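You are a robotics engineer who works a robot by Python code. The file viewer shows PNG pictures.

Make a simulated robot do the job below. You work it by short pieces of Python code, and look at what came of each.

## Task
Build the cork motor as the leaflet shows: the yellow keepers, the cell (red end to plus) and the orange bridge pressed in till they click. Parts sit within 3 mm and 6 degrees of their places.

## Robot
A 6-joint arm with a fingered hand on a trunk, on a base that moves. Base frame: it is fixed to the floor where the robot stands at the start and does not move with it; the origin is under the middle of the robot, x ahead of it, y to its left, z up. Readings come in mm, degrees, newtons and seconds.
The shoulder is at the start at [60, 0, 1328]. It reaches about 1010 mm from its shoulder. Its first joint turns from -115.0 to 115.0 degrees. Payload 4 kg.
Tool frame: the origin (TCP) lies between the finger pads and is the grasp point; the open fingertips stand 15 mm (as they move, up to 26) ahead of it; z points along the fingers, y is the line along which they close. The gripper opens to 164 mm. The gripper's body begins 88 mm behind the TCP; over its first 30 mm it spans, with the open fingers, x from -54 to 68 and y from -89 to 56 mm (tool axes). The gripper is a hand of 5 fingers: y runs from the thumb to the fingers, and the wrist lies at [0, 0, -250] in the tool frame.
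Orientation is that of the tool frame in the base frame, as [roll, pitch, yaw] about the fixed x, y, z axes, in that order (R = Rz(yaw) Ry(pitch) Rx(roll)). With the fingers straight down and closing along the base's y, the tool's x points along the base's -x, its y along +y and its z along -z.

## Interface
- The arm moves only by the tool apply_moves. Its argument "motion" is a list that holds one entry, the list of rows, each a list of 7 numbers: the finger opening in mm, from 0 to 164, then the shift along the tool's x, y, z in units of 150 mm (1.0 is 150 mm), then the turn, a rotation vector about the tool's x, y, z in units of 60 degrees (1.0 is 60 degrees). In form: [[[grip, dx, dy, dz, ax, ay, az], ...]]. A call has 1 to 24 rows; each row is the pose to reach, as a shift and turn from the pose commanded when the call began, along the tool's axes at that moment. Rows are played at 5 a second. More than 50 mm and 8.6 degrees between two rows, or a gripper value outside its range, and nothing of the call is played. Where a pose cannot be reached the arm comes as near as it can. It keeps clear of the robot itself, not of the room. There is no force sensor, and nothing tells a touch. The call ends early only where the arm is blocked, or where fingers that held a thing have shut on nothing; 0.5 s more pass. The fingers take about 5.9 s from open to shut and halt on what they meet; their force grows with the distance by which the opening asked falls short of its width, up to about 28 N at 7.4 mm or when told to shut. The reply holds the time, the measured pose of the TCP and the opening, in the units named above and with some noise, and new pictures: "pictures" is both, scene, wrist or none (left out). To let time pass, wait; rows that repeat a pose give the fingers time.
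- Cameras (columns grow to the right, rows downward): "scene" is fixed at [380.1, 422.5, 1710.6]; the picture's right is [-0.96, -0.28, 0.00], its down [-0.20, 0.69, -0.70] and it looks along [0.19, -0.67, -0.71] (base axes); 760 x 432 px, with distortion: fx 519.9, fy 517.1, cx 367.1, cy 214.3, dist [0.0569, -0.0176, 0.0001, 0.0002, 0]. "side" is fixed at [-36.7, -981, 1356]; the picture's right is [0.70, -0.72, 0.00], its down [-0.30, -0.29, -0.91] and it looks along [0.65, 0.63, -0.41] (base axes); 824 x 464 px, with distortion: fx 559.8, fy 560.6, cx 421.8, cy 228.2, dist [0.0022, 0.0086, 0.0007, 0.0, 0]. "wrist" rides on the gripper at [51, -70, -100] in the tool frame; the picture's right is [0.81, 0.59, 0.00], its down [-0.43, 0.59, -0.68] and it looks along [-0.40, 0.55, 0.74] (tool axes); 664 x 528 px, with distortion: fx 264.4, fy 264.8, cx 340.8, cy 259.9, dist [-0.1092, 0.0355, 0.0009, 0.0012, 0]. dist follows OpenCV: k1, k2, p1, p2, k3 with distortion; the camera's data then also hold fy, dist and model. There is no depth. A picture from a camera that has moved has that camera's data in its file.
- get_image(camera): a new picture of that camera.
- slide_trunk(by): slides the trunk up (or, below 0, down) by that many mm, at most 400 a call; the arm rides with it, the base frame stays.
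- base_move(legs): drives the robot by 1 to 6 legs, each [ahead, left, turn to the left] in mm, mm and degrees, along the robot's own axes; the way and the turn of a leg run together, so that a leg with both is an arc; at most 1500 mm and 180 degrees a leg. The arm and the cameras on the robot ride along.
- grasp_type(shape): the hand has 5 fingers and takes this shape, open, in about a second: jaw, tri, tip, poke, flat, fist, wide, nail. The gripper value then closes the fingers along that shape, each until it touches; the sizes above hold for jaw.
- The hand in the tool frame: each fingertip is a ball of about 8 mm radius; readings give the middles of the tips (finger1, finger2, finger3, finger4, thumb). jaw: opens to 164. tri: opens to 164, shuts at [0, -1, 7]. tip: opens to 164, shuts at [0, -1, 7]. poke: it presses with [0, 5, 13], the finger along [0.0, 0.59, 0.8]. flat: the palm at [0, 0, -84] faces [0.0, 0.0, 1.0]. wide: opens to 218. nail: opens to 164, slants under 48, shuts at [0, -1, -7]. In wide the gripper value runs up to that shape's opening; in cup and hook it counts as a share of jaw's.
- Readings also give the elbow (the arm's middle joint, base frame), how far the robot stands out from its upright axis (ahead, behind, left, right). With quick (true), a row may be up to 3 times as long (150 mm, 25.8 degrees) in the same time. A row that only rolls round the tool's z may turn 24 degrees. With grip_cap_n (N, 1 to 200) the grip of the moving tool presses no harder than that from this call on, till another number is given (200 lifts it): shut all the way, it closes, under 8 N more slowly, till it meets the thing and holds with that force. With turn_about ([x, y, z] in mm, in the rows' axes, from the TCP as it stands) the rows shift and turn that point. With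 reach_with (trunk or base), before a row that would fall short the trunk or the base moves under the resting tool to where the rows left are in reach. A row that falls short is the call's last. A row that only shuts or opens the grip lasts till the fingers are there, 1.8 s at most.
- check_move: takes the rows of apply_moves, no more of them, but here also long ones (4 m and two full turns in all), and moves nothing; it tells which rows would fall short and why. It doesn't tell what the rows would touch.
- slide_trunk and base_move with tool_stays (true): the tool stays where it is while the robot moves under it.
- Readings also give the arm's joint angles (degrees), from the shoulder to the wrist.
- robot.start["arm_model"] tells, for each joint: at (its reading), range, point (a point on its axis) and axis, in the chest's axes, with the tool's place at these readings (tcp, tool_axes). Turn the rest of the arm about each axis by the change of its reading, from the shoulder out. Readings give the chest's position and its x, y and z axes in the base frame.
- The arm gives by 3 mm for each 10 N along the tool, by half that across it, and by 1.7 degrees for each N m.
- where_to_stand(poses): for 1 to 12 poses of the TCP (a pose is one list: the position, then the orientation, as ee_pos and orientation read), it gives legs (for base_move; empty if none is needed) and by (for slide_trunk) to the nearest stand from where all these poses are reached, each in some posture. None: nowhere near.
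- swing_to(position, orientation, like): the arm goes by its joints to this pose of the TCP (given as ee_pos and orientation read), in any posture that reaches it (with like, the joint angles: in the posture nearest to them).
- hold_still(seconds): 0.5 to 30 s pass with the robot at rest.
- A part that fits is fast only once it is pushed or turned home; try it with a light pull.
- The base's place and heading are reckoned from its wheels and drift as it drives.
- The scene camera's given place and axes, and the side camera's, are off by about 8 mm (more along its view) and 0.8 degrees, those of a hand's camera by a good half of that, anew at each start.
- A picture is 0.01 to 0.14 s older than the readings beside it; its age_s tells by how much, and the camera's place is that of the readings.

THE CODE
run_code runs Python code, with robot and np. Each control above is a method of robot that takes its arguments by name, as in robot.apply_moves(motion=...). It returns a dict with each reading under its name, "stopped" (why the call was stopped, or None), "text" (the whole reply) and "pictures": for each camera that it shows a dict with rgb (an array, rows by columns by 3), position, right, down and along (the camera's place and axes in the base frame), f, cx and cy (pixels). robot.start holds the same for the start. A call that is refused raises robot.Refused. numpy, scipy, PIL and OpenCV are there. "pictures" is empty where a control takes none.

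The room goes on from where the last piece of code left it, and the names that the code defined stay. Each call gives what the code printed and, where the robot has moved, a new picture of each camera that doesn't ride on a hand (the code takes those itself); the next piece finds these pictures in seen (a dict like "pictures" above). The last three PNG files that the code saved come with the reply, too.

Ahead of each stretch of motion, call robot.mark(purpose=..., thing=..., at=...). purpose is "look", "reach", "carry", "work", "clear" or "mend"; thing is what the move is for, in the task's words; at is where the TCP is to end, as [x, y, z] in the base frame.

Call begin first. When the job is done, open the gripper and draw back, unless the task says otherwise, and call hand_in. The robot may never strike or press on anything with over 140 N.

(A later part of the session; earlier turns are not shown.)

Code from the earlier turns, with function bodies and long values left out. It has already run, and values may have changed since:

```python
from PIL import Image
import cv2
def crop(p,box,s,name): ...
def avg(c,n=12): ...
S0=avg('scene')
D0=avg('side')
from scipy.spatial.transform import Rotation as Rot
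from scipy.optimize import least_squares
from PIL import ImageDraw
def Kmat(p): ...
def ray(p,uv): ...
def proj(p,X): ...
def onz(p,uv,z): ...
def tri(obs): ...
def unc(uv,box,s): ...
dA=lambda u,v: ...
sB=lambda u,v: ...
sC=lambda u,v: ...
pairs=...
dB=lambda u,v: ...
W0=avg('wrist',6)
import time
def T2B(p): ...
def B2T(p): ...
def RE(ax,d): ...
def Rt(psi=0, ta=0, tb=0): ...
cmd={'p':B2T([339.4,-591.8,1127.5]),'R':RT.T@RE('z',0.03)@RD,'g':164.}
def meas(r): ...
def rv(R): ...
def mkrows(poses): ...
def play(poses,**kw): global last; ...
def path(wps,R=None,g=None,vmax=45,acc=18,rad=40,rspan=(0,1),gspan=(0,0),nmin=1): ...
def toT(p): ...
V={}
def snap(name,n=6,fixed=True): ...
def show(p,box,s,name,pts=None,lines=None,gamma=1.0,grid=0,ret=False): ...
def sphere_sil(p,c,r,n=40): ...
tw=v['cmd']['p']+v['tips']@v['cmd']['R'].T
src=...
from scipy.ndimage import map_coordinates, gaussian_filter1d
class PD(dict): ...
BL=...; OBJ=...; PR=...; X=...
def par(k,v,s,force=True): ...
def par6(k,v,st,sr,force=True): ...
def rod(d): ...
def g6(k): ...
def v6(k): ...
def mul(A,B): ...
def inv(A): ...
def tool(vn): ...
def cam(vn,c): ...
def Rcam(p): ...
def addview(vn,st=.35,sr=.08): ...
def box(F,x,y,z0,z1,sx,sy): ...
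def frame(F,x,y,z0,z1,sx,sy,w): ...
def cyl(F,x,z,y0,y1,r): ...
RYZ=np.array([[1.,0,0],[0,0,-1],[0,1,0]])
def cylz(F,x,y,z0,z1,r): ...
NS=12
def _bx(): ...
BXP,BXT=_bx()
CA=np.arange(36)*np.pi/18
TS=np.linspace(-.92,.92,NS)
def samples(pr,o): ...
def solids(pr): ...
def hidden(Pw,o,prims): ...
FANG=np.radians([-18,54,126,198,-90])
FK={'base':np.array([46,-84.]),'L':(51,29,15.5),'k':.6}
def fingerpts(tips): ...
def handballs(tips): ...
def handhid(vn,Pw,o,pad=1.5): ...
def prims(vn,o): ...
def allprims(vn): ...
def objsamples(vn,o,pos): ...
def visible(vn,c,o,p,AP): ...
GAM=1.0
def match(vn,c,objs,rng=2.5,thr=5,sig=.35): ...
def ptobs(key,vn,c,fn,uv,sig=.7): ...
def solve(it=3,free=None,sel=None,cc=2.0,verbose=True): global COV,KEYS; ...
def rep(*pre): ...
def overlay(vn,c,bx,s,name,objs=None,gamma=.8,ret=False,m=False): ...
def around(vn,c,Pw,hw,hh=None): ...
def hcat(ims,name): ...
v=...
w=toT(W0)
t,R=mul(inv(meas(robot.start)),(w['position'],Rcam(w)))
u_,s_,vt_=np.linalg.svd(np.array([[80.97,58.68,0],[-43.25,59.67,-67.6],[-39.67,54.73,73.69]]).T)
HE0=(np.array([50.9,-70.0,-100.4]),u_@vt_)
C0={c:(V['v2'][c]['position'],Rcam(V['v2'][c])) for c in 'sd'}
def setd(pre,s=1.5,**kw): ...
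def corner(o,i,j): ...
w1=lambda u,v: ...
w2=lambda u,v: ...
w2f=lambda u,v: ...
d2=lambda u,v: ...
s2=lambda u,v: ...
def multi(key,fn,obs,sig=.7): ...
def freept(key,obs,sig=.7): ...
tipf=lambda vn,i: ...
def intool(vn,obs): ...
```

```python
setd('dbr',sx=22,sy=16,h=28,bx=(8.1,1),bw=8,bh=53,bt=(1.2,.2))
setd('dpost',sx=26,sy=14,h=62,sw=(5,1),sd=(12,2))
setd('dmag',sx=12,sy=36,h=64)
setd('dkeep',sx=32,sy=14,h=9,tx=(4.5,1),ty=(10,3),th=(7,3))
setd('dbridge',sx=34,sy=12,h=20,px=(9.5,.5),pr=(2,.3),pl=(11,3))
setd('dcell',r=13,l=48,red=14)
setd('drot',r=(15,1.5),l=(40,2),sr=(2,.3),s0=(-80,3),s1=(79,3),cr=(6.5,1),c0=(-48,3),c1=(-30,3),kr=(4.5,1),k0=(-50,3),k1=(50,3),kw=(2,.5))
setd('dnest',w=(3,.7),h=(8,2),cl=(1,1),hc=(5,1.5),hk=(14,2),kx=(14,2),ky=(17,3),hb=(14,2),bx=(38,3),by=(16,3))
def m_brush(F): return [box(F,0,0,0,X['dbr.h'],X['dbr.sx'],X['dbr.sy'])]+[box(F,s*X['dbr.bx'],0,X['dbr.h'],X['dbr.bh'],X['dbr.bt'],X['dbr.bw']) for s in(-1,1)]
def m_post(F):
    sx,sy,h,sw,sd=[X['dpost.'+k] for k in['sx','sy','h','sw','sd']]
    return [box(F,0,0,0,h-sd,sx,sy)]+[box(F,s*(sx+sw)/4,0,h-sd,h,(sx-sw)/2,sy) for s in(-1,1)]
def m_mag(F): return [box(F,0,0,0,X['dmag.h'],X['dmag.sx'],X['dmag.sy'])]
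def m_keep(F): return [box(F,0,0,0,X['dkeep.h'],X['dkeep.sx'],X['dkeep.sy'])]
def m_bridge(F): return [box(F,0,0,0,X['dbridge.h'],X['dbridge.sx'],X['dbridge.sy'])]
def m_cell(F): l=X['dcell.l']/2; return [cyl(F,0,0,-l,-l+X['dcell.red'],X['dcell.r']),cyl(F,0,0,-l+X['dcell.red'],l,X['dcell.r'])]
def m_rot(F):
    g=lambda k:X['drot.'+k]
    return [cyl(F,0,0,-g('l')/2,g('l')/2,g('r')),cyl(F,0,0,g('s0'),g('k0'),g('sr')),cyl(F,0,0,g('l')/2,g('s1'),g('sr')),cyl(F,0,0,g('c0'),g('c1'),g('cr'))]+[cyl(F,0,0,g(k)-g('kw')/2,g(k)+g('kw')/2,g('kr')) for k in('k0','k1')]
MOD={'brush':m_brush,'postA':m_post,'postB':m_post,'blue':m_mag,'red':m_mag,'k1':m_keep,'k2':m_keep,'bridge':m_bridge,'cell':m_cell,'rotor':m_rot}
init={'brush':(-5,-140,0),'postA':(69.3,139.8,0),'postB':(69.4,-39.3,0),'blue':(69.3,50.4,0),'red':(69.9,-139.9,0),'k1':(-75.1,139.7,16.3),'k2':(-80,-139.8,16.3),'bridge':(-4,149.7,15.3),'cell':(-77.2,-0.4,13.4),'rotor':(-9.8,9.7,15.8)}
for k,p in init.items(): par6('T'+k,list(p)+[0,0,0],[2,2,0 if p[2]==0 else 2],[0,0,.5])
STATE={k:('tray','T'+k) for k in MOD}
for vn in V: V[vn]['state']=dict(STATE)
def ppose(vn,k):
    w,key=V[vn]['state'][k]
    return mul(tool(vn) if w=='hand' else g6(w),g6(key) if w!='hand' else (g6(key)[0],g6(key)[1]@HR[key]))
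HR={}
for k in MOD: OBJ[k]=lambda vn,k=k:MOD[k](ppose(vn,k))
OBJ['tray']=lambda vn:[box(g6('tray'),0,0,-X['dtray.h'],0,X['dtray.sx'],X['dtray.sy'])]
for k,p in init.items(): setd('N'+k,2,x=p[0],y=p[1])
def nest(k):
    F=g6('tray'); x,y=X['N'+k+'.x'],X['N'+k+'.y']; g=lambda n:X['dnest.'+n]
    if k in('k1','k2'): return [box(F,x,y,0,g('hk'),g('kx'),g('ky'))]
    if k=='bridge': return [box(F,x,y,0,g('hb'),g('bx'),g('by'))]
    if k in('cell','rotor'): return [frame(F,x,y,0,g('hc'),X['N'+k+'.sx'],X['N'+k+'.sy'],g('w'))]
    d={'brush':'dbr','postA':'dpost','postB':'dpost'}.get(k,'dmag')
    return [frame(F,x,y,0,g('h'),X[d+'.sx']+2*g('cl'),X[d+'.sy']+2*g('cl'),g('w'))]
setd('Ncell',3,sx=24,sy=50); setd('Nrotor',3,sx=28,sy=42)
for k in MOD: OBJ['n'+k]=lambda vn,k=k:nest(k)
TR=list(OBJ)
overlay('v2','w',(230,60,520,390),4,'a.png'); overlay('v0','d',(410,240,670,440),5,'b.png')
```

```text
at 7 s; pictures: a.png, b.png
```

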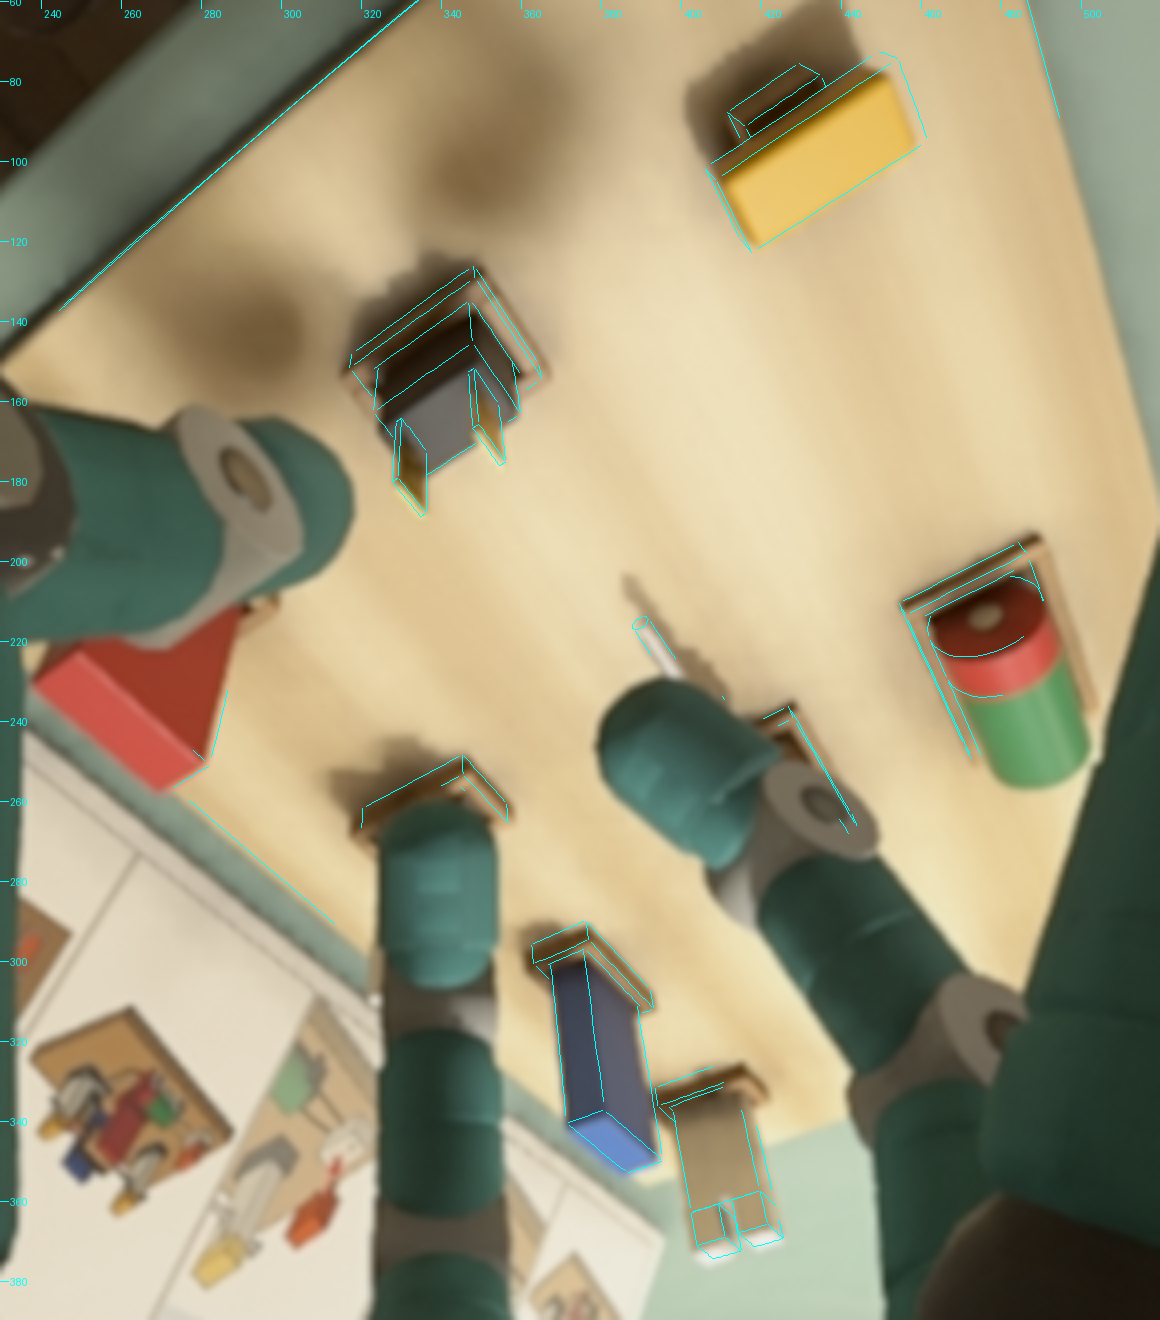

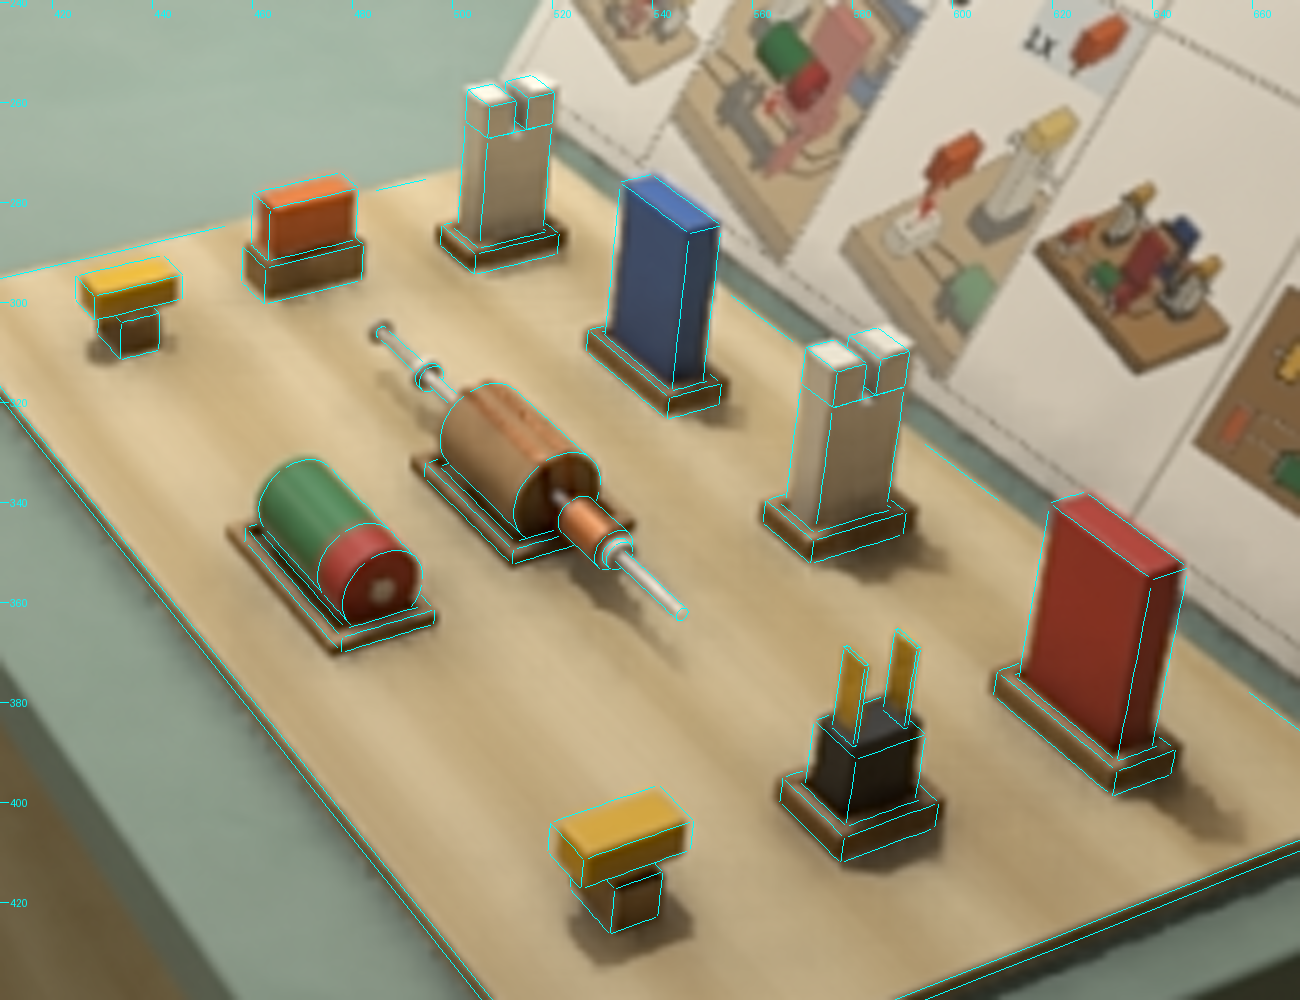

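```python
X['dkeep.sx']=30; X['dkeep.sy']=12.5; X['dbr.sx']=20.5; X['dbr.sy']=14; X['dnest.cl']=2; X['dnest.w']=3.5; X['Ncell.sx']=28; X['Ncell.sy']=54; X['Nrotor.sx']=31; X['Nrotor.sy']=45
t0=time.time()
for rng in (2.5,2,1.5):
    for vn,c in [('v0','d'),('v0','s'),('v1','w'),('v2','w')]: match(vn,c,TR,rng)
    solve(2)
print(time.time()-t0)
rep('he','cs','cd','tray','dtray','dbr','dpost','dmag','dkeep','dbridge','dcell','drot','dnest',*['T'+k for k in MOD])
cs=cam('v0','s'); cd=cam('v0','d'); Bi=inv(g6('board'))
def onb(p,uv,h): return mul(inv(g6('board')),(onz(p,uv,X['board.z']+h),np.eye(3)))[0]
for n,h,pts in [('sockL',12,[(240,556),(307,500),(403,582),(335,644)]),('sockR',12,[(670,212),(730,158),(828,230),(768,287)]),('brush',8,[(610,288),(693,352),(768,290)]),('red',10,[(527,492),(668,370),(722,418),(582,540)]),('blue',10,[(378,373),(516,260),(570,305),(428,420)]),('white',14,[(369,770),(438,711),(551,805),(480,868),(432,763),(488,809)]),('plus',20,[(812,430),(888,485)]),('minus',20,[(617,598),(688,655)])]:
    print(n,[onb(cs,sC(*u),h)[:2] for u in pts])
overlay('v2','w',(300,70,470,200),7,'a.png',m=True)
```

```text
n 2156 med 0.32 step 1.778
n 2137 med 0.23 step 0.627
n 2099 med 0.22 step 0.128
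3.396083354949951
he x=-5.15(0.65) y=6.33(0.66) z=2.36(0.78) rx=-0.46(0.11) ry=0.28(0.11) rz=-0.33(0.15)
cs x=0.43(4.13) y=6.77(3.39) z=5.22(4.06) rx=-0.28(0.14) ry=0.47(0.18) rz=-0.17(0.18)
cd x=2.77(1.68) y=1.41(1.32) z=-3.16(1.53) rx=0.22(0.10) ry=-0.23(0.11) rz=0.14(0.15)
tray x=742.50(0.88) y=-371.43(0.88) z=856.98(0.97) rx=-0.03(0.09) ry=-0.04(0.09) rz=-0.58(0.15)
dtray sx=247.61(0.59) sy=388.16(0.77) h=3.90(0.98)
dbr sx=23.18(0.20) sy=12.76(0.14) h=29.97(0.61) bx=8.02(0.18) bw=6.90(0.64) bh=53.00(1.50) bt=1.08(0.19)
dpost sx=28.88(0.26) sy=11.45(0.38) h=62.21(0.39) sw=5.22(0.84) sd=12.00(2.00)
dmag sx=13.00(0.13) sy=32.66(0.20) h=63.25(0.27)
dkeep sx=28.98(0.50) sy=13.06(0.12) h=11.12(0.26) tx=4.50(0.00) ty=10.00(0.00) th=7.00(0.00)
dbridge sx=31.24(0.76) sy=11.85(0.48) h=18.17(0.48) px=9.50(0.00) pr=2.00(0.00) pl=11.00(0.00)
dcell r=13.01(0.09) l=48.84(0.30) red=13.54(0.23)
drot r=14.77(0.18) l=42.50(0.53) sr=1.42(0.16) s0=-80.00(3.00) s1=79.00(3.00) cr=5.80(0.46) c0=-48.01(3.00) c1=-30.81(0.81) kr=4.50(1.00) k0=-50.00(3.00) k1=50.00(3.00) kw=2.00(0.50)
dnest w=4.09(0.11) h=7.76(0.22) cl=1.74(0.12) hc=4.27(0.20) hk=12.78(0.54) kx=14.01(0.38) ky=18.48(1.03) hb=13.39(0.50) bx=37.37(1.11) by=16.51(0.93)
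Tbrush x=-4.95(0.26) y=-139.70(0.40) rz=0.13(0.40)
TpostA x=69.66(0.34) y=140.00(0.50) rz=-0.12(0.47)
TpostB x=69.51(0.47) y=-39.94(0.50) rz=-0.09(0.46)
Tblue x=69.88(0.28) y=50.38(0.34) rz=-0.29(0.30)
Tred x=69.88(0.30) y=-139.92(0.36) rz=-0.06(0.38)
Tk1 x=-74.79(0.94) y=140.02(0.49) z=13.54(0.45) rz=0.06(0.49)
Tk2 x=-79.85(0.36) y=-139.79(0.37) z=13.55(0.38) rz=0.06(0.31)
Tbridge x=-3.28(0.53) y=150.07(0.48) z=15.29(0.52) rz=0.08(0.48)
Tcell x=-78.26(0.25) y=0.30(0.30) z=12.84(0.28) rz=0.16(0.26)
Trotor x=-10.49(0.36) y=10.31(0.44) z=14.81(0.44) rz=0.02(0.24)
sockL [array([45.99, 68.59]), array([46.34, 50.75]), array([11.16, 51.43]), array([10.13, 70.06])]
sockR [array([ 44.65, -50.81]), array([ 45.87, -70.18]), array([  9.95, -69.79]), array([  8.48, -50.12])]
brush [array([ 41.37, -28.98]), array([ 10.98, -28.59]), array([ 10.69, -50.87])]
red [array([ 9.52, 19.62]), array([ 10.22, -21.19]), array([-10.42, -19.85]), array([-10.78,  20.43])]
blue [array([63.79, 19.22]), array([ 64.37, -20.42]), array([ 43.5 , -19.58]), array([43.71, 20.59])]
white [array([-23.  ,  85.24]), array([-23.17,  67.61]), array([-61.19,  67.64]), array([-61.01,  85.81]), array([-32.5 ,  76.27]), array([-51.13,  76.13])]
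plus [array([-36.51, -26.9 ]), array([-61.78, -27.22])]
minus [array([-35.94,  27.95]), array([-59.87,  28.06])]
at 7 s; pictures: a.png
```

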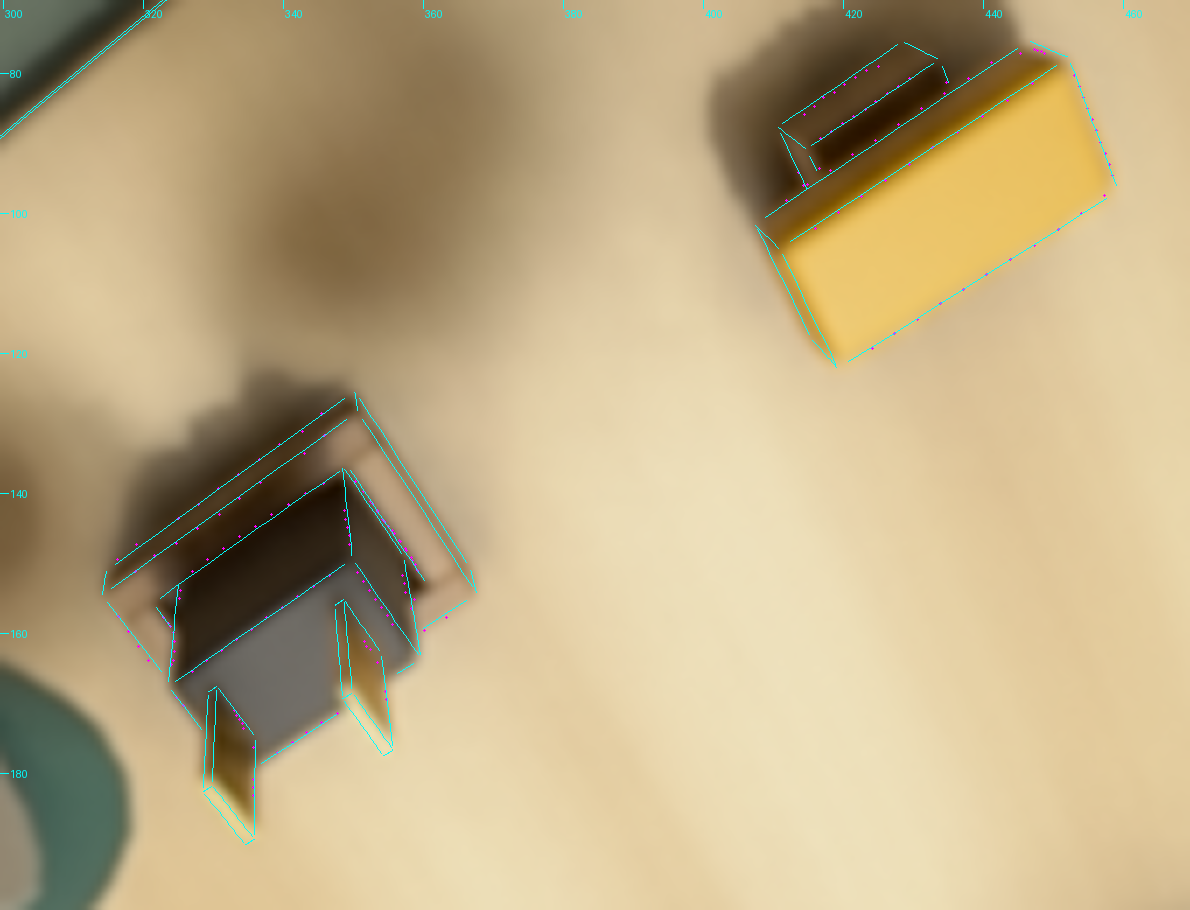

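```python
src2=r'''
def rbox(F,x,y,z0,z1,sx,sy,r): return box(F,x,y,z0,z1,sx,sy)+(r,)
_samples0=globals().get('_samples0',samples)
BXN=BXP*(1-BXT)
def samples(pr,o):
    if pr[0]=='box' and len(pr)==5:
        k,c,R,h,r=pr; ol=(o-c)@R; L=BXP*(h-r); v=ol-L; v=v*(1-BXT); v/=np.linalg.norm(v,axis=1)[:,None]
        nv=((v*BXN)>0).sum(1); n=np.cross(v,BXT); n*=np.sign((n*BXN).sum(1))[:,None]
        n=np.where((nv==1)[:,None],n,BXN/np.sqrt(2))
        return c+(L+r*n)@R.T, BXT@R.T
    return _samples0(pr,o)
def solids(pr):
    if pr[0]!='frame': return [pr[:4]]
    k,c,R,h,w=pr
    return [('box',c+s*R[:,0]*(h[0]-w/2),R,np.array([w/2,h[1],h[2]])) for s in(-1,1)]+[('box',c+s*R[:,1]*(h[1]-w/2),R,np.array([h[0],w/2,h[2]])) for s in(-1,1)]
def visible(vn,c,o,p,AP):
    Pw,T=objsamples(vn,o,p['position']); Xc=(Pw-p['position'])@p['R']; ps=prims(vn,o)
    Ps=np.concatenate([_samples0(q,p['position'])[0] for q in ps])
    ok=(Xc[:,2]>20)&(np.hypot(Xc[:,0],Xc[:,1])<1.6*Xc[:,2]); U=proj(p,Pw); h,w=p['f32'].shape[:2]
    ok&=(U[:,0]>6)&(U[:,0]<w-6)&(U[:,1]>6)&(U[:,1]<(400 if c=='w' else h-6))
    if o in SKIP:
        F=ppose(vn,o) if o in MOD else g6('board'); ok&=~SKIP[o]((Ps-F[0])@F[1])
    if ok.any():
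        i=np.where(ok)[0]; ok[i]=~hidden(Ps[i],p['position'],AP)&~handhid(vn,Ps[i],p['position'])
    return Pw,T,U,ok
'''
open('fit2.py','w').write(src2); exec(src2); SKIP={}
for d in ['dbr','dpost','dmag','dkeep','dbridge']: par(d+'.r',.8,.5)
def m_brush(F): return [rbox(F,0,0,0,X['dbr.h'],X['dbr.sx'],X['dbr.sy'],X['dbr.r'])]+[box(F,s*X['dbr.bx'],0,X['dbr.h'],X['dbr.bh'],X['dbr.bt'],X['dbr.bw']) for s in(-1,1)]
def m_post(F):
    sx,sy,h,sw,sd,r=[X['dpost.'+k] for k in['sx','sy','h','sw','sd','r']]
    return [rbox(F,0,0,0,h-sd,sx,sy,r)]+[rbox(F,s*(sx+sw)/4,0,h-sd,h,(sx-sw)/2,sy,r) for s in(-1,1)]
def m_mag(F): return [rbox(F,0,0,0,X['dmag.h'],X['dmag.sx'],X['dmag.sy'],X['dmag.r'])]
def m_keep(F): return [rbox(F,0,0,0,X['dkeep.h'],X['dkeep.sx'],X['dkeep.sy'],X['dkeep.r'])]
def m_bridge(F): return [rbox(F,0,0,0,X['dbridge.h'],X['dbridge.sx'],X['dbridge.sy'],X['dbridge.r'])]
MOD.update(brush=m_brush,postA=m_post,postB=m_post,blue=m_mag,red=m_mag,k1=m_keep,k2=m_keep,bridge=m_bridge)
SKIP['postA']=SKIP['postB']=lambda L:(np.abs(L[:,2]-X['dpost.h']+X['dpost.sd'])<.01)&(np.abs(L[:,0])>X['dpost.sw']/2+.01)
setd('dS',1.5,ax=27.5,yL=60,yR=-60,yB=-40,xr=0,xb=54.5,ym=0,w=(3,.5),px=31,py=13,ph=12,bx=25,by=15,bh=8,mx=15,my=35,mh=10)
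setd('dW',1.5,x=-42,y=76.5,sx=38,sy=18,h=14); setd('dC',1.5,x=-48.5,y=.5,gap=52,t=(3,.7),sx=25,h=(20,3))
gS=lambda k:X['dS.'+k]
OBJ['board']=lambda vn:[box(g6('board'),0,0,-X['dboard.h'],0,X['dboard.sx'],X['dboard.sy'])]
OBJ['sL']=lambda vn:[frame(g6('board'),gS('ax'),gS('yL'),0,gS('ph'),gS('px'),gS('py'),gS('w'))]
OBJ['sR']=lambda vn:[frame(g6('board'),gS('ax'),gS('yR'),0,gS('ph'),gS('px'),gS('py'),gS('w'))]
OBJ['sB']=lambda vn:[frame(g6('board'),gS('ax'),gS('yB'),0,gS('bh'),gS('bx'),gS('by'),gS('w'))]
OBJ['sred']=lambda vn:[frame(g6('board'),gS('xr'),gS('ym'),0,gS('mh'),gS('mx'),gS('my'),gS('w'))]
OBJ['sblue']=lambda vn:[frame(g6('board'),gS('xb'),gS('ym'),0,gS('mh'),gS('mx'),gS('my'),gS('w'))]
OBJ['white']=lambda vn:[box(g6('board'),X['dW.x'],X['dW.y'],0,X['dW.h'],X['dW.sx'],X['dW.sy'])]
OBJ['holder']=lambda vn:[box(g6('board'),X['dC.x'],X['dC.y']+s*(X['dC.gap']+X['dC.t'])/2,0,X['dC.h'],X['dC.sx'],X['dC.t']) for s in(-1,1)]
BD=['board','sL','sR','sB','sred','sblue','white','holder']
FK.update(L=(50,30,22),base=np.array([46,-84.]))
print(fingerpts(V['v2']['tips'])[1],fingerpts(V['v2']['tips'])[4])
for v in V.values(): v.pop('balls',None)
for rng in (2,1.5,1.5):
    for vn,c in [('v0','d'),('v0','s'),('v1','w'),('v2','w')]: match(vn,c,TR,rng)
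    for c in 'sd': match('v0',c,BD,1.5)
    solve(2)
rep('he','tray','board','dboard','dbr','dpost','dmag','dkeep','dbridge','dS','dW','dC','Tbrush')
overlay('v0','s',(100,265,255,400),7,'a.png'); overlay('v0','d',(340,165,440,218),11,'b.png')
```

```text
[[ 27.04  37.21 -84.  ]
 [ 33.84  46.58 -35.36]
 [ 26.79  36.88  -7.86]
 [ 17.54  24.14   7.5 ]] [[  0.   -46.   -84.  ]
 [  0.   -58.34 -35.55]
 [  0.   -46.16  -8.13]
 [  0.   -30.1    6.9 ]]
n 2646 med 0.22 step 0.406
n 2648 med 0.21 step 0.12
n 2654 med 0.21 step 0.059
he x=-5.36(0.63) y=6.49(0.66) z=2.14(0.76) rx=-0.37(0.11) ry=0.33(0.11) rz=-0.36(0.15)
tray x=742.38(0.86) y=-371.91(0.87) z=856.98(0.95) rx=-0.05(0.08) ry=-0.03(0.08) rz=-0.52(0.15)
board x=806.68(2.33) y=301.79(2.02) z=865.53(1.51) rx=0.06(0.08) ry=0.01(0.09) rz=-0.21(0.19)
dboard sx=150.54(0.58) sy=198.90(0.62) h=12.01(0.30)
dbr sx=23.77(0.26) sy=13.45(0.25) h=30.12(0.65) bx=7.97(0.18) bw=7.26(0.62) bh=53.00(1.50) bt=1.10(0.19) r=1.28(0.40)
dpost sx=29.29(0.28) sy=11.51(0.40) h=62.07(0.40) sw=5.14(0.85) sd=12.00(2.00) r=0.50(0.43)
dmag sx=13.48(0.25) sy=33.04(0.29) h=63.39(0.32) r=0.80(0.40)
dkeep sx=29.83(0.49) sy=13.71(0.22) h=11.79(0.30) tx=4.50(0.00) ty=10.00(0.00) th=7.00(0.00) r=1.37(0.40)
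dbridge sx=31.61(0.77) sy=12.42(0.58) h=18.66(0.54) px=9.50(0.00) pr=2.00(0.00) pl=11.00(0.00) r=1.00(0.48)
dS ax=26.80(0.54) yL=61.14(1.26) yR=-58.97(1.20) yB=-40.00(1.50) xr=-0.32(0.41) xb=53.87(0.46) ym=0.47(1.25) w=2.77(0.41) px=30.94(1.01) py=11.92(1.39) ph=12.00(1.50) bx=25.05(1.07) by=15.00(1.50) bh=8.00(1.50) mx=15.24(0.61) my=34.77(1.44) mh=10.00(1.50)
dW x=-41.68(0.48) y=76.49(0.66) sx=37.77(0.72) sy=18.25(1.25) h=14.01(0.58)
dC x=-48.89(0.93) y=0.16(0.66) gap=52.65(1.08) t=2.86(0.61) sx=24.80(1.38) h=20.00(3.00)
Tbrush x=-4.79(0.27) y=-139.36(0.41) rz=-0.05(0.42)
at 7 s; pictures: a.png, b.png
```

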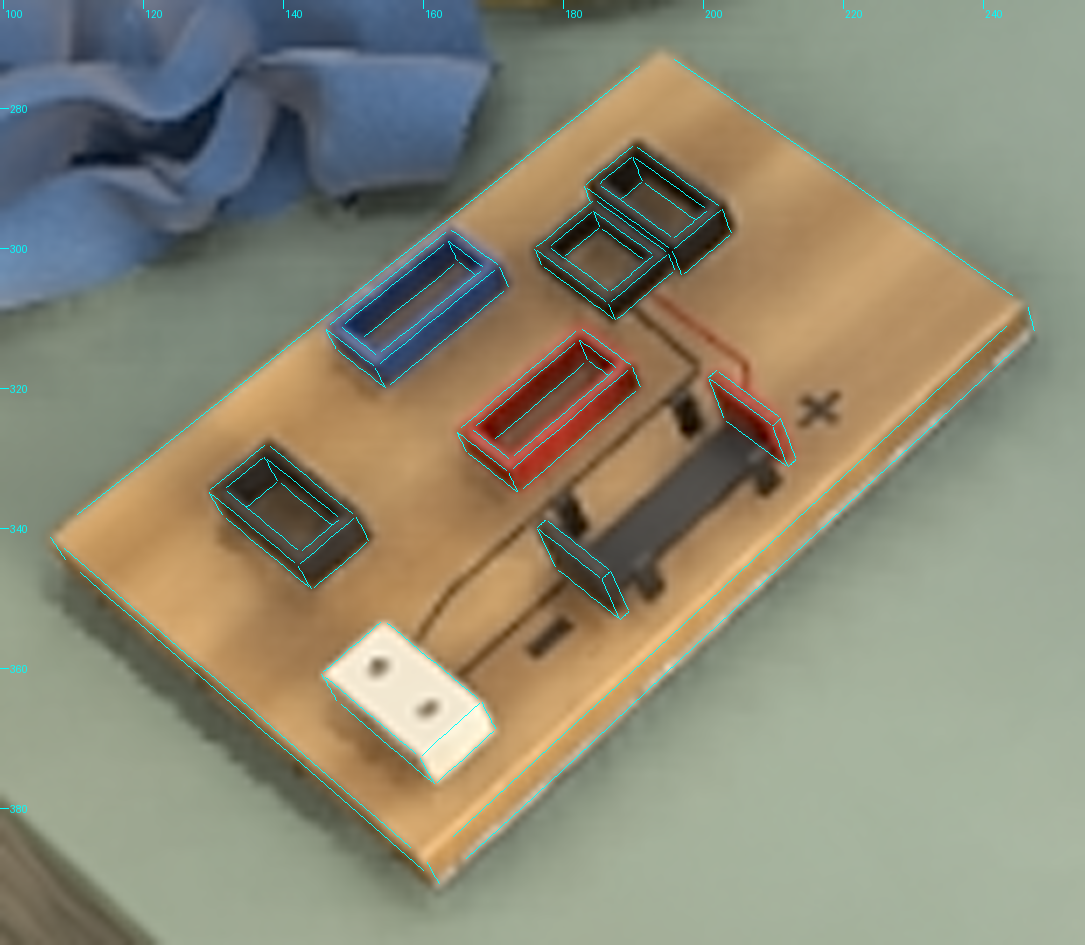

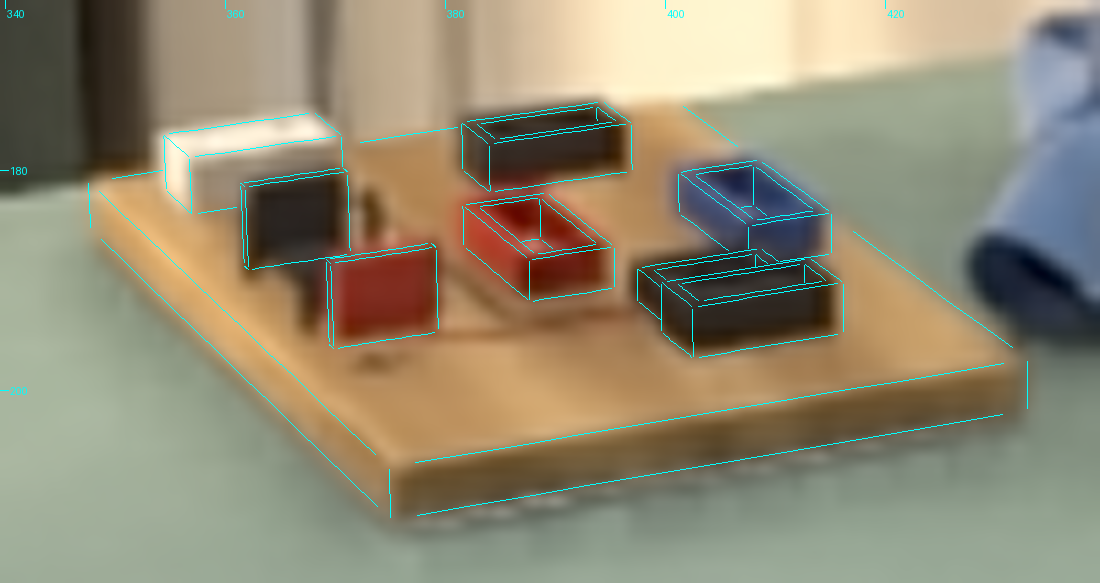

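```python
def tips_for(g):
    r=g/2+8; t=np.array([[np.cos(a)*r,np.sin(a)*r,7] for a in FANG]); t[0]=[112.6,-36.6,-11]; t[3]=[-112.6,-36.6,-11]; return t
def cballs(g):
    B=[];N=[]
    for fi,J in enumerate(fingerpts(tips_for(g))):
        lat=np.array([-np.sin(FANG[fi]),np.cos(FANG[fi]),0])
        for i in range(3):
            for t in np.linspace(0,1,[12,8,6][i]): B.append(np.r_[J[i]*(1-t)+J[i+1]*t,[10,8,8.5][i]]); N.append((fi,i))
        for j in(1,2):
            for s in(-1,1): B.append(np.r_[J[j]+s*3*lat,9.]); N.append((fi,'k%d'%j))
    return np.array(B),N
def sdist(Pw,pr):
    out=[]
    for k,c,R,h in solids(pr):
        L=(Pw-c)@R
        q=np.abs(L)-h if k=='box' else np.c_[np.hypot(L[:,0],L[:,2])-h[0],np.abs(L[:,1])-h[1]]
        out.append(np.linalg.norm(np.maximum(q,0),axis=1)+np.minimum(q.max(1),0))
    return np.min(out,0)
def leafprim():
    tl=np.array([X['p_leafTL.'+n] for n in 'xyz']); tr=np.array([X['p_leafTR.'+n] for n in 'xyz'])
    br=tri([(cam('v0','d'),pairs['leafBR'][0]),(cam('v0','s'),pairs['leafBR'][1])])[0]
    e1=tl-tr; e2=br-tr; a=e1/np.linalg.norm(e1); b=e2-a*(e2@a); L=np.linalg.norm(b); b/=L
    return ('box',tr+e1/2+b*L/2,np.c_[a,b,np.cross(a,b)],np.array([np.linalg.norm(e1)/2,L/2,1.]))
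def clear(p,R,g,skip=(),state=None,lim=12):
    V['_']={'state':state or STATE}; B,N=cballs(g); Pw=np.array(p)+B[:,:3]@R.T; res=[]
    for o,prs in [(o,prims('_',o)) for o in OBJ if o not in skip]+[('leaf',[leafprim()])]:
        d=np.min([sdist(Pw,q) for q in prs],0)-B[:,3]; i=d.argmin()
        if d[i]<lim: res.append((o,round(float(d[i]),1),N[i]))
    del V['_']; return res
def now(k):
    w,key=STATE[k]; return mul(g6(w),g6(key))
def yawof(R): return np.degrees(np.arctan2(R[1,0],R[0,0]))
def grasp_pose(F,loc,psi=0,ta=0,tb=0):
    R=RE('z',yawof(F[1]))@Rt(psi,ta,tb); c=F[0]+F[1]@np.array(loc,float); return c-7*R[:,2],R
def mark(purpose,thing,p): robot.mark(purpose=purpose,thing=thing,at=[float(x) for x in T2B(p)])
def look(vn,fixed=True,n=6):
    v=snap(vn,n,fixed); v['state']=dict(STATE); addview(vn); return v
gp,gR=grasp_pose(now('brush'),(0,0,23.5),0,0,-5); print(gp,clear(gp,gR,32),clear(gp,gR,14))
Fb=mul(g6('board'),(np.array([gS('ax'),gS('yB'),0]),np.eye(3))); pp,pR=grasp_pose(Fb,(0,0,23.5),0,0,-5); print(pp,clear(pp,pR,14),clear(pp,pR,30))
mark('reach','brush block',gp)
play(path([gp+[0,0,45],gp],gR,g=32,vmax=25,acc=9,rspan=(0,.55),rad=20)); v=look('v3')
overlay('v3','w',(250,150,450,350),5,'a.png'); overlay('v3','d',around('v3','d',gp,75,65),7,'b.png')
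```

```text
[ 735.7  -511.2   887.57] [('brush', 4.4, (2, 2)), ('red', 8.7, (3, 1)), ('nbrush', 7.8, (1, 2))] [('brush', -3.1, (2, 2)), ('red', 8.7, (3, 1)), ('nbrush', 6.6, (1, 2))]
[832.72 261.67 895.96] [('sR', 3.2, (4, 2)), ('sB', 6.3, (1, 2)), ('sred', 8.6, (1, 2)), ('sblue', 9.7, (2, 2))] [('sR', 3.2, (4, 2)), ('sB', 8.1, (1, 2)), ('sred', 4.3, (1, 2)), ('sblue', 6.6, (2, 2))]
t 9.1 stopped None cmd [ 735.7  -511.2   887.57] meas-cmd [-0.48  1.2   1.03] [-0.1   0.2  -0.33] open 30.8
  tips [[14.0, 19.3, 7.5], [-14.5, 18.8, 7.4], [0.8, -23.3, 6.5]] q [66.0, 67.0, 0.0, 74.3, 5.9, 35.2, -139.7] chestz 1326.9
at 9 s; pictures: scene, side, a.png, b.png
```

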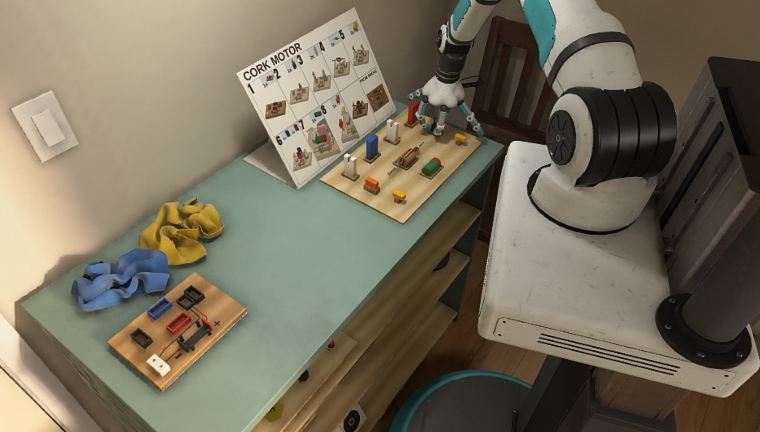

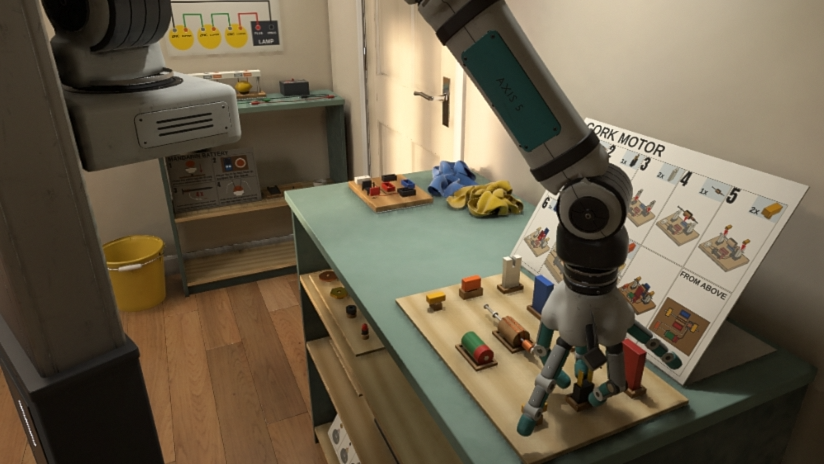

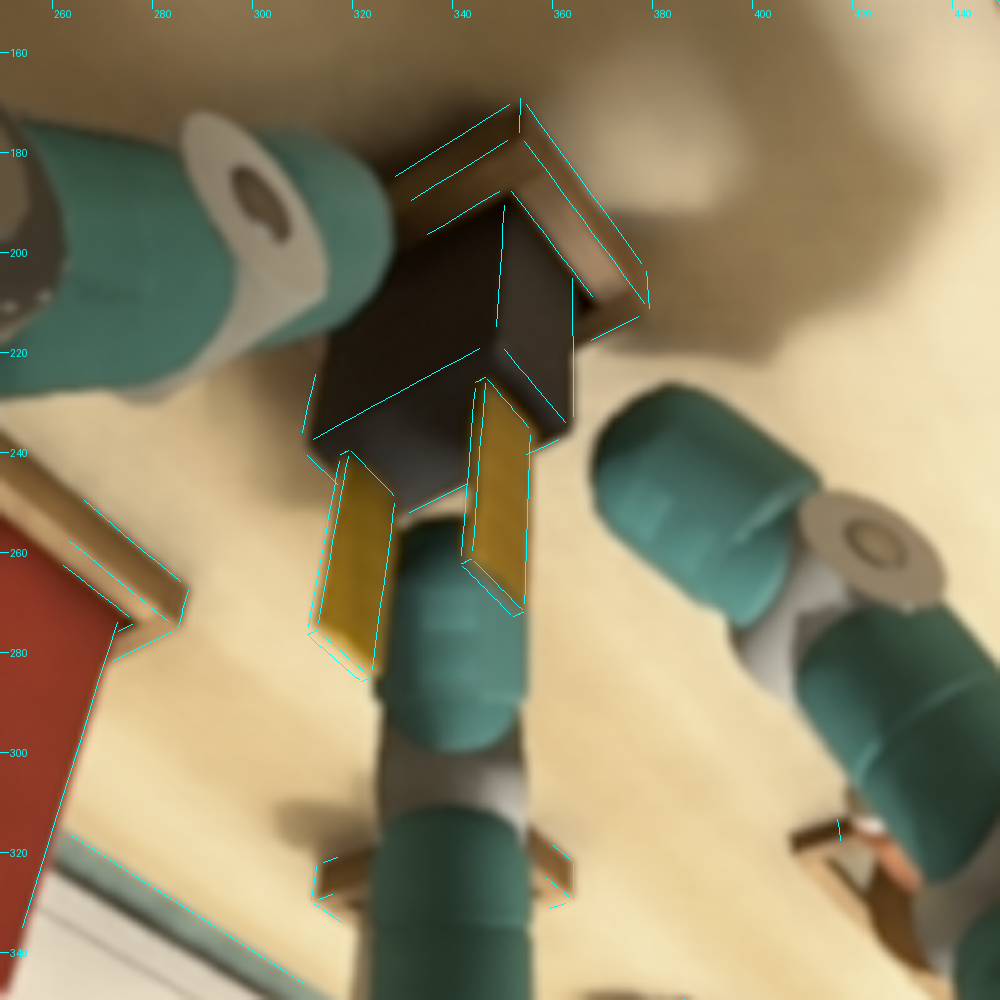

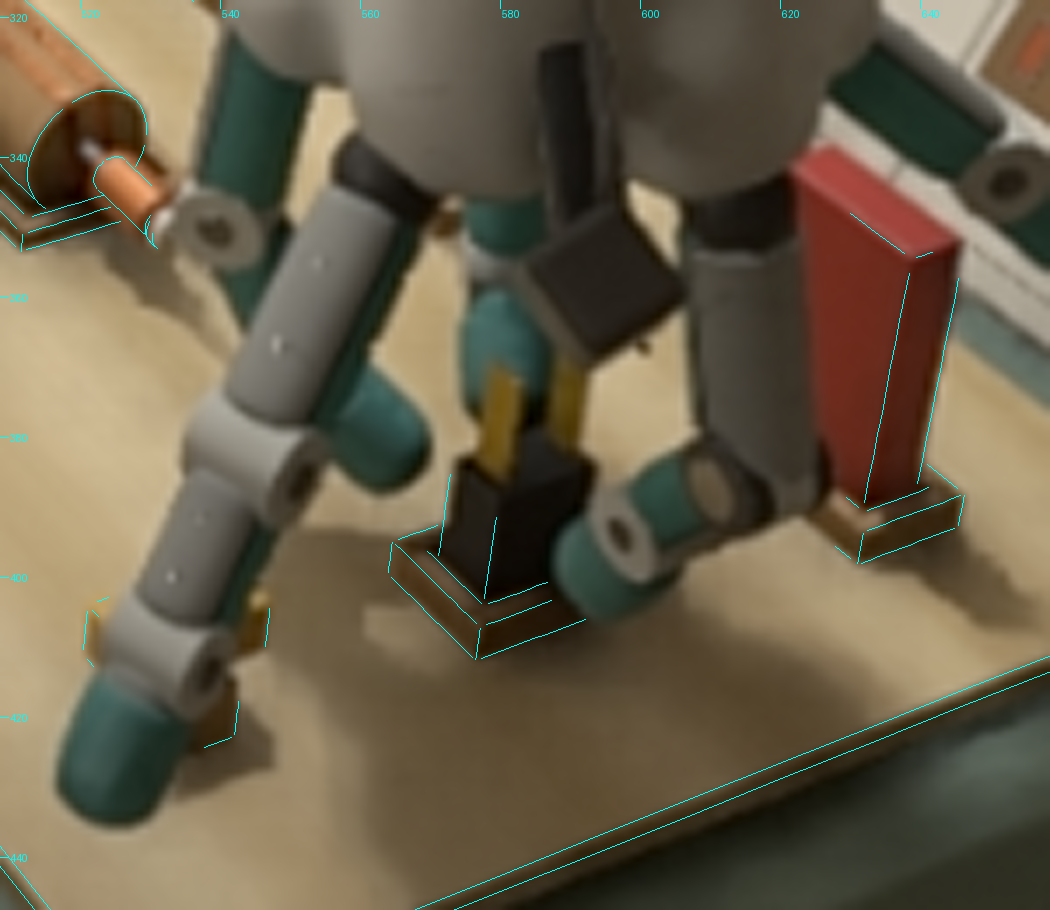

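```python
for rng in (2,1.5):
    match('v3','w',TR,rng); solve(2)
rep('he','tray','dbr','t_v3')
def intoolpose(vn,k):
    t,R=mul(inv(tool(vn)),ppose(vn,k)); return t,R
def dev(vn): t,R=tool(vn); c=V[vn]['cmd']; return np.r_[t-c['p'],rv(R@c['R'].T)]
print(dev('v2'),dev('v3'), mul(intoolpose('v3','brush'),(np.array([0,0,23.5]),np.eye(3)))[0])
play([(cmd['p'],cmd['R'],0)],grip_cap_n=14); v=look('v4')
hcat([overlay('v4','w',(280,160,420,320),5,'a.png',ret=True), overlay('v4','d',around('v4','d',gp,40,55),7,'b.png',ret=True)],'a.png')
```

```text
n 3018 med 0.22 step 0.241
n 3004 med 0.22 step 0.041
he x=-5.26(0.59) y=6.36(0.63) z=2.29(0.74) rx=-0.46(0.09) ry=0.31(0.09) rz=-0.32(0.14)
tray x=742.55(0.82) y=-371.89(0.78) z=856.92(0.84) rx=-0.04(0.08) ry=-0.05(0.08) rz=-0.62(0.14)
dbr sx=23.73(0.21) sy=13.51(0.20) h=29.71(0.38) bx=7.90(0.06) bw=7.82(0.26) bh=52.99(1.50) bt=1.12(0.16) r=1.51(0.33)
t_v3 x=-0.01(0.26) y=-0.21(0.26) z=0.03(0.28) rx=0.12(0.06) ry=-0.02(0.06) rz=0.06(0.05)
[ 0.05  0.54 -0.11  0.03  0.08 -0.01] [ 0.31  1.43  0.26  0.03  0.09 -0.27] [ 0.28 -1.1   7.32]
t 10.7 stopped None cmd [ 735.7  -511.2   887.57] meas-cmd [-0.61  1.26  1.13] [-0.1   0.1  -0.33] open 14.3
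  tips [[7.1, 11.9, 6.5], [-6.5, 13.0, 5.9], [-1.3, -12.7, 6.4]] q [66.0, 67.0, 0.0, 74.3, 6.0, 35.1, -139.7] chestz 1326.9
at 11 s; pictures: scene, side, a.png
```

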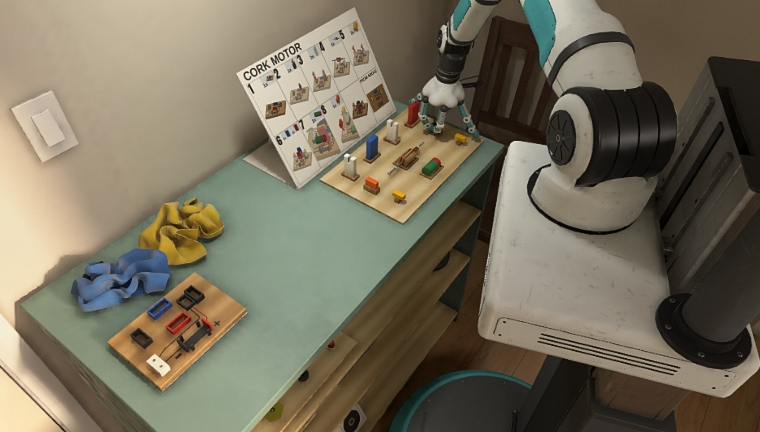

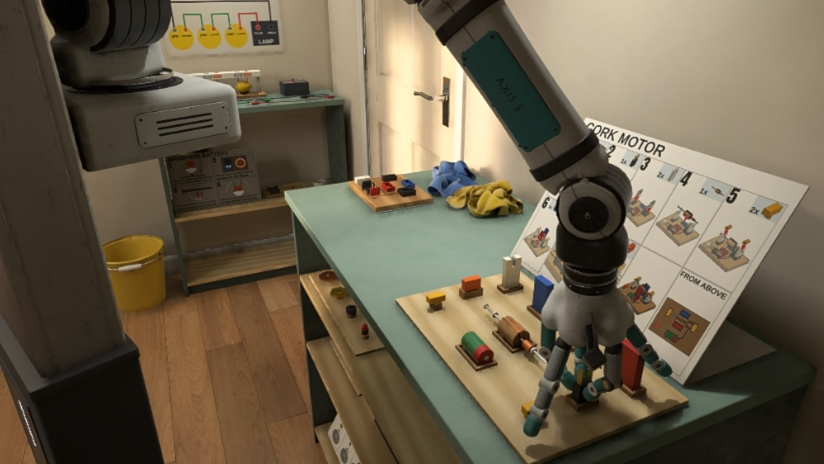

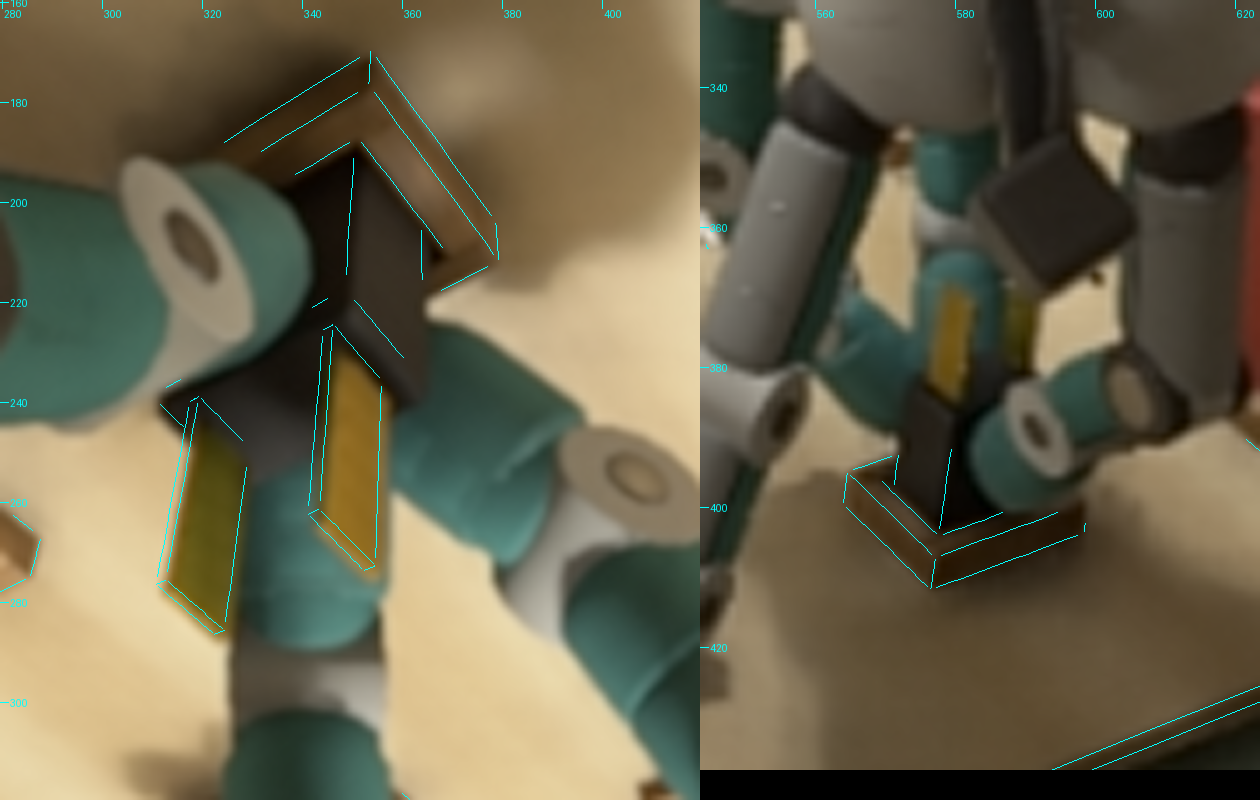

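```python
def grab(k,vn,key=None,st=1.5,sr=3):
    key=key or 'H'+k; t,R=intoolpose(vn,k); HR[key]=R; par6(key,list(t)+[0,0,0],st,sr); STATE[k]=('hand',key)
def pathclear(ps,skip=(),lim=15):
    best={}
    for i,(p,R,g) in enumerate(ps):
        for o,d,n in clear(p,R,max(g,12),skip,lim=lim):
            if o not in best or d<best[o][0]: best[o]=(d,n,i)
    return best
grab('brush','v3')
tgt=pp+[0,0,72]
ps=path([cmd['p']+[0,0,100],tgt+[0,0,20],tgt],pR,vmax=48,acc=20,rad=[(60,110),(80,20)])
print(len(ps),pathclear(ps,('brush',)),robot.check_move(motion=[mkrows(ps)])['text'][:60])
mark('carry','brush block',pp); play(ps); v=look('v5')
overlay('v5','w',(220,60,530,390),4,'a.png')
```

```text
21 {'red': (14.1, (3, 'k2'), 0)} every row is in reach
fingertips at the last pose, as now be
t 13.9 stopped stopped in row 15: the held thing left the tool; the commanded pose is now the measured one cmd [832.72 261.67 967.96] meas-cmd [ -34.26 -255.16   18.54] [-0.3   0.1  -0.21] open 0.0
  tips [[7.0, 6.8, 11.4], [-7.2, 6.5, 10.9], [-0.2, -5.9, 6.3]] q [12.4, 41.4, 0.0, 108.1, -2.4, 25.6, -79.7] chestz 1326.8
t: 13.9
ee_pos: [751.6, -269.6, 986.5]
orientation: [-179.7, 4.9, 159.4]
opening: 0.0
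shape: tip
fingertips: [[107.5, -34.7, -6.4], [7.0, 6.8, 11.4], [-7.2, 6.5, 10.9], [-112.5, -37.8, -9.8], [-0.2, -5.9, 6.3]]
joint angles: [12.4, 41.4, 0.0, 108.1, -2.4, 25.6, -79.7]
elbow: [495.5, -209.0, 1568.5]
joints allow a turn about the tool's z of: [250.0, -90.0]
trunk travel left (down, up): [-856.0, 134.0]
robot x, y, heading: [173.8, -153.3, -0.2]
stands out: [676.0, 326.0, 308.0, 308.0]
chest position: [182.1, -151.6, 1326.8]
chest axes: [[1.0, 0.0004, -0.0022], [-0.0004, 1.0, -0.0012], [0.0022, 0.0012, 1.0]]
stopped in row 15: the held thing left the tool; the commanded pose is now the measured one
at 14 s; pictures: scene, side, a.png
```

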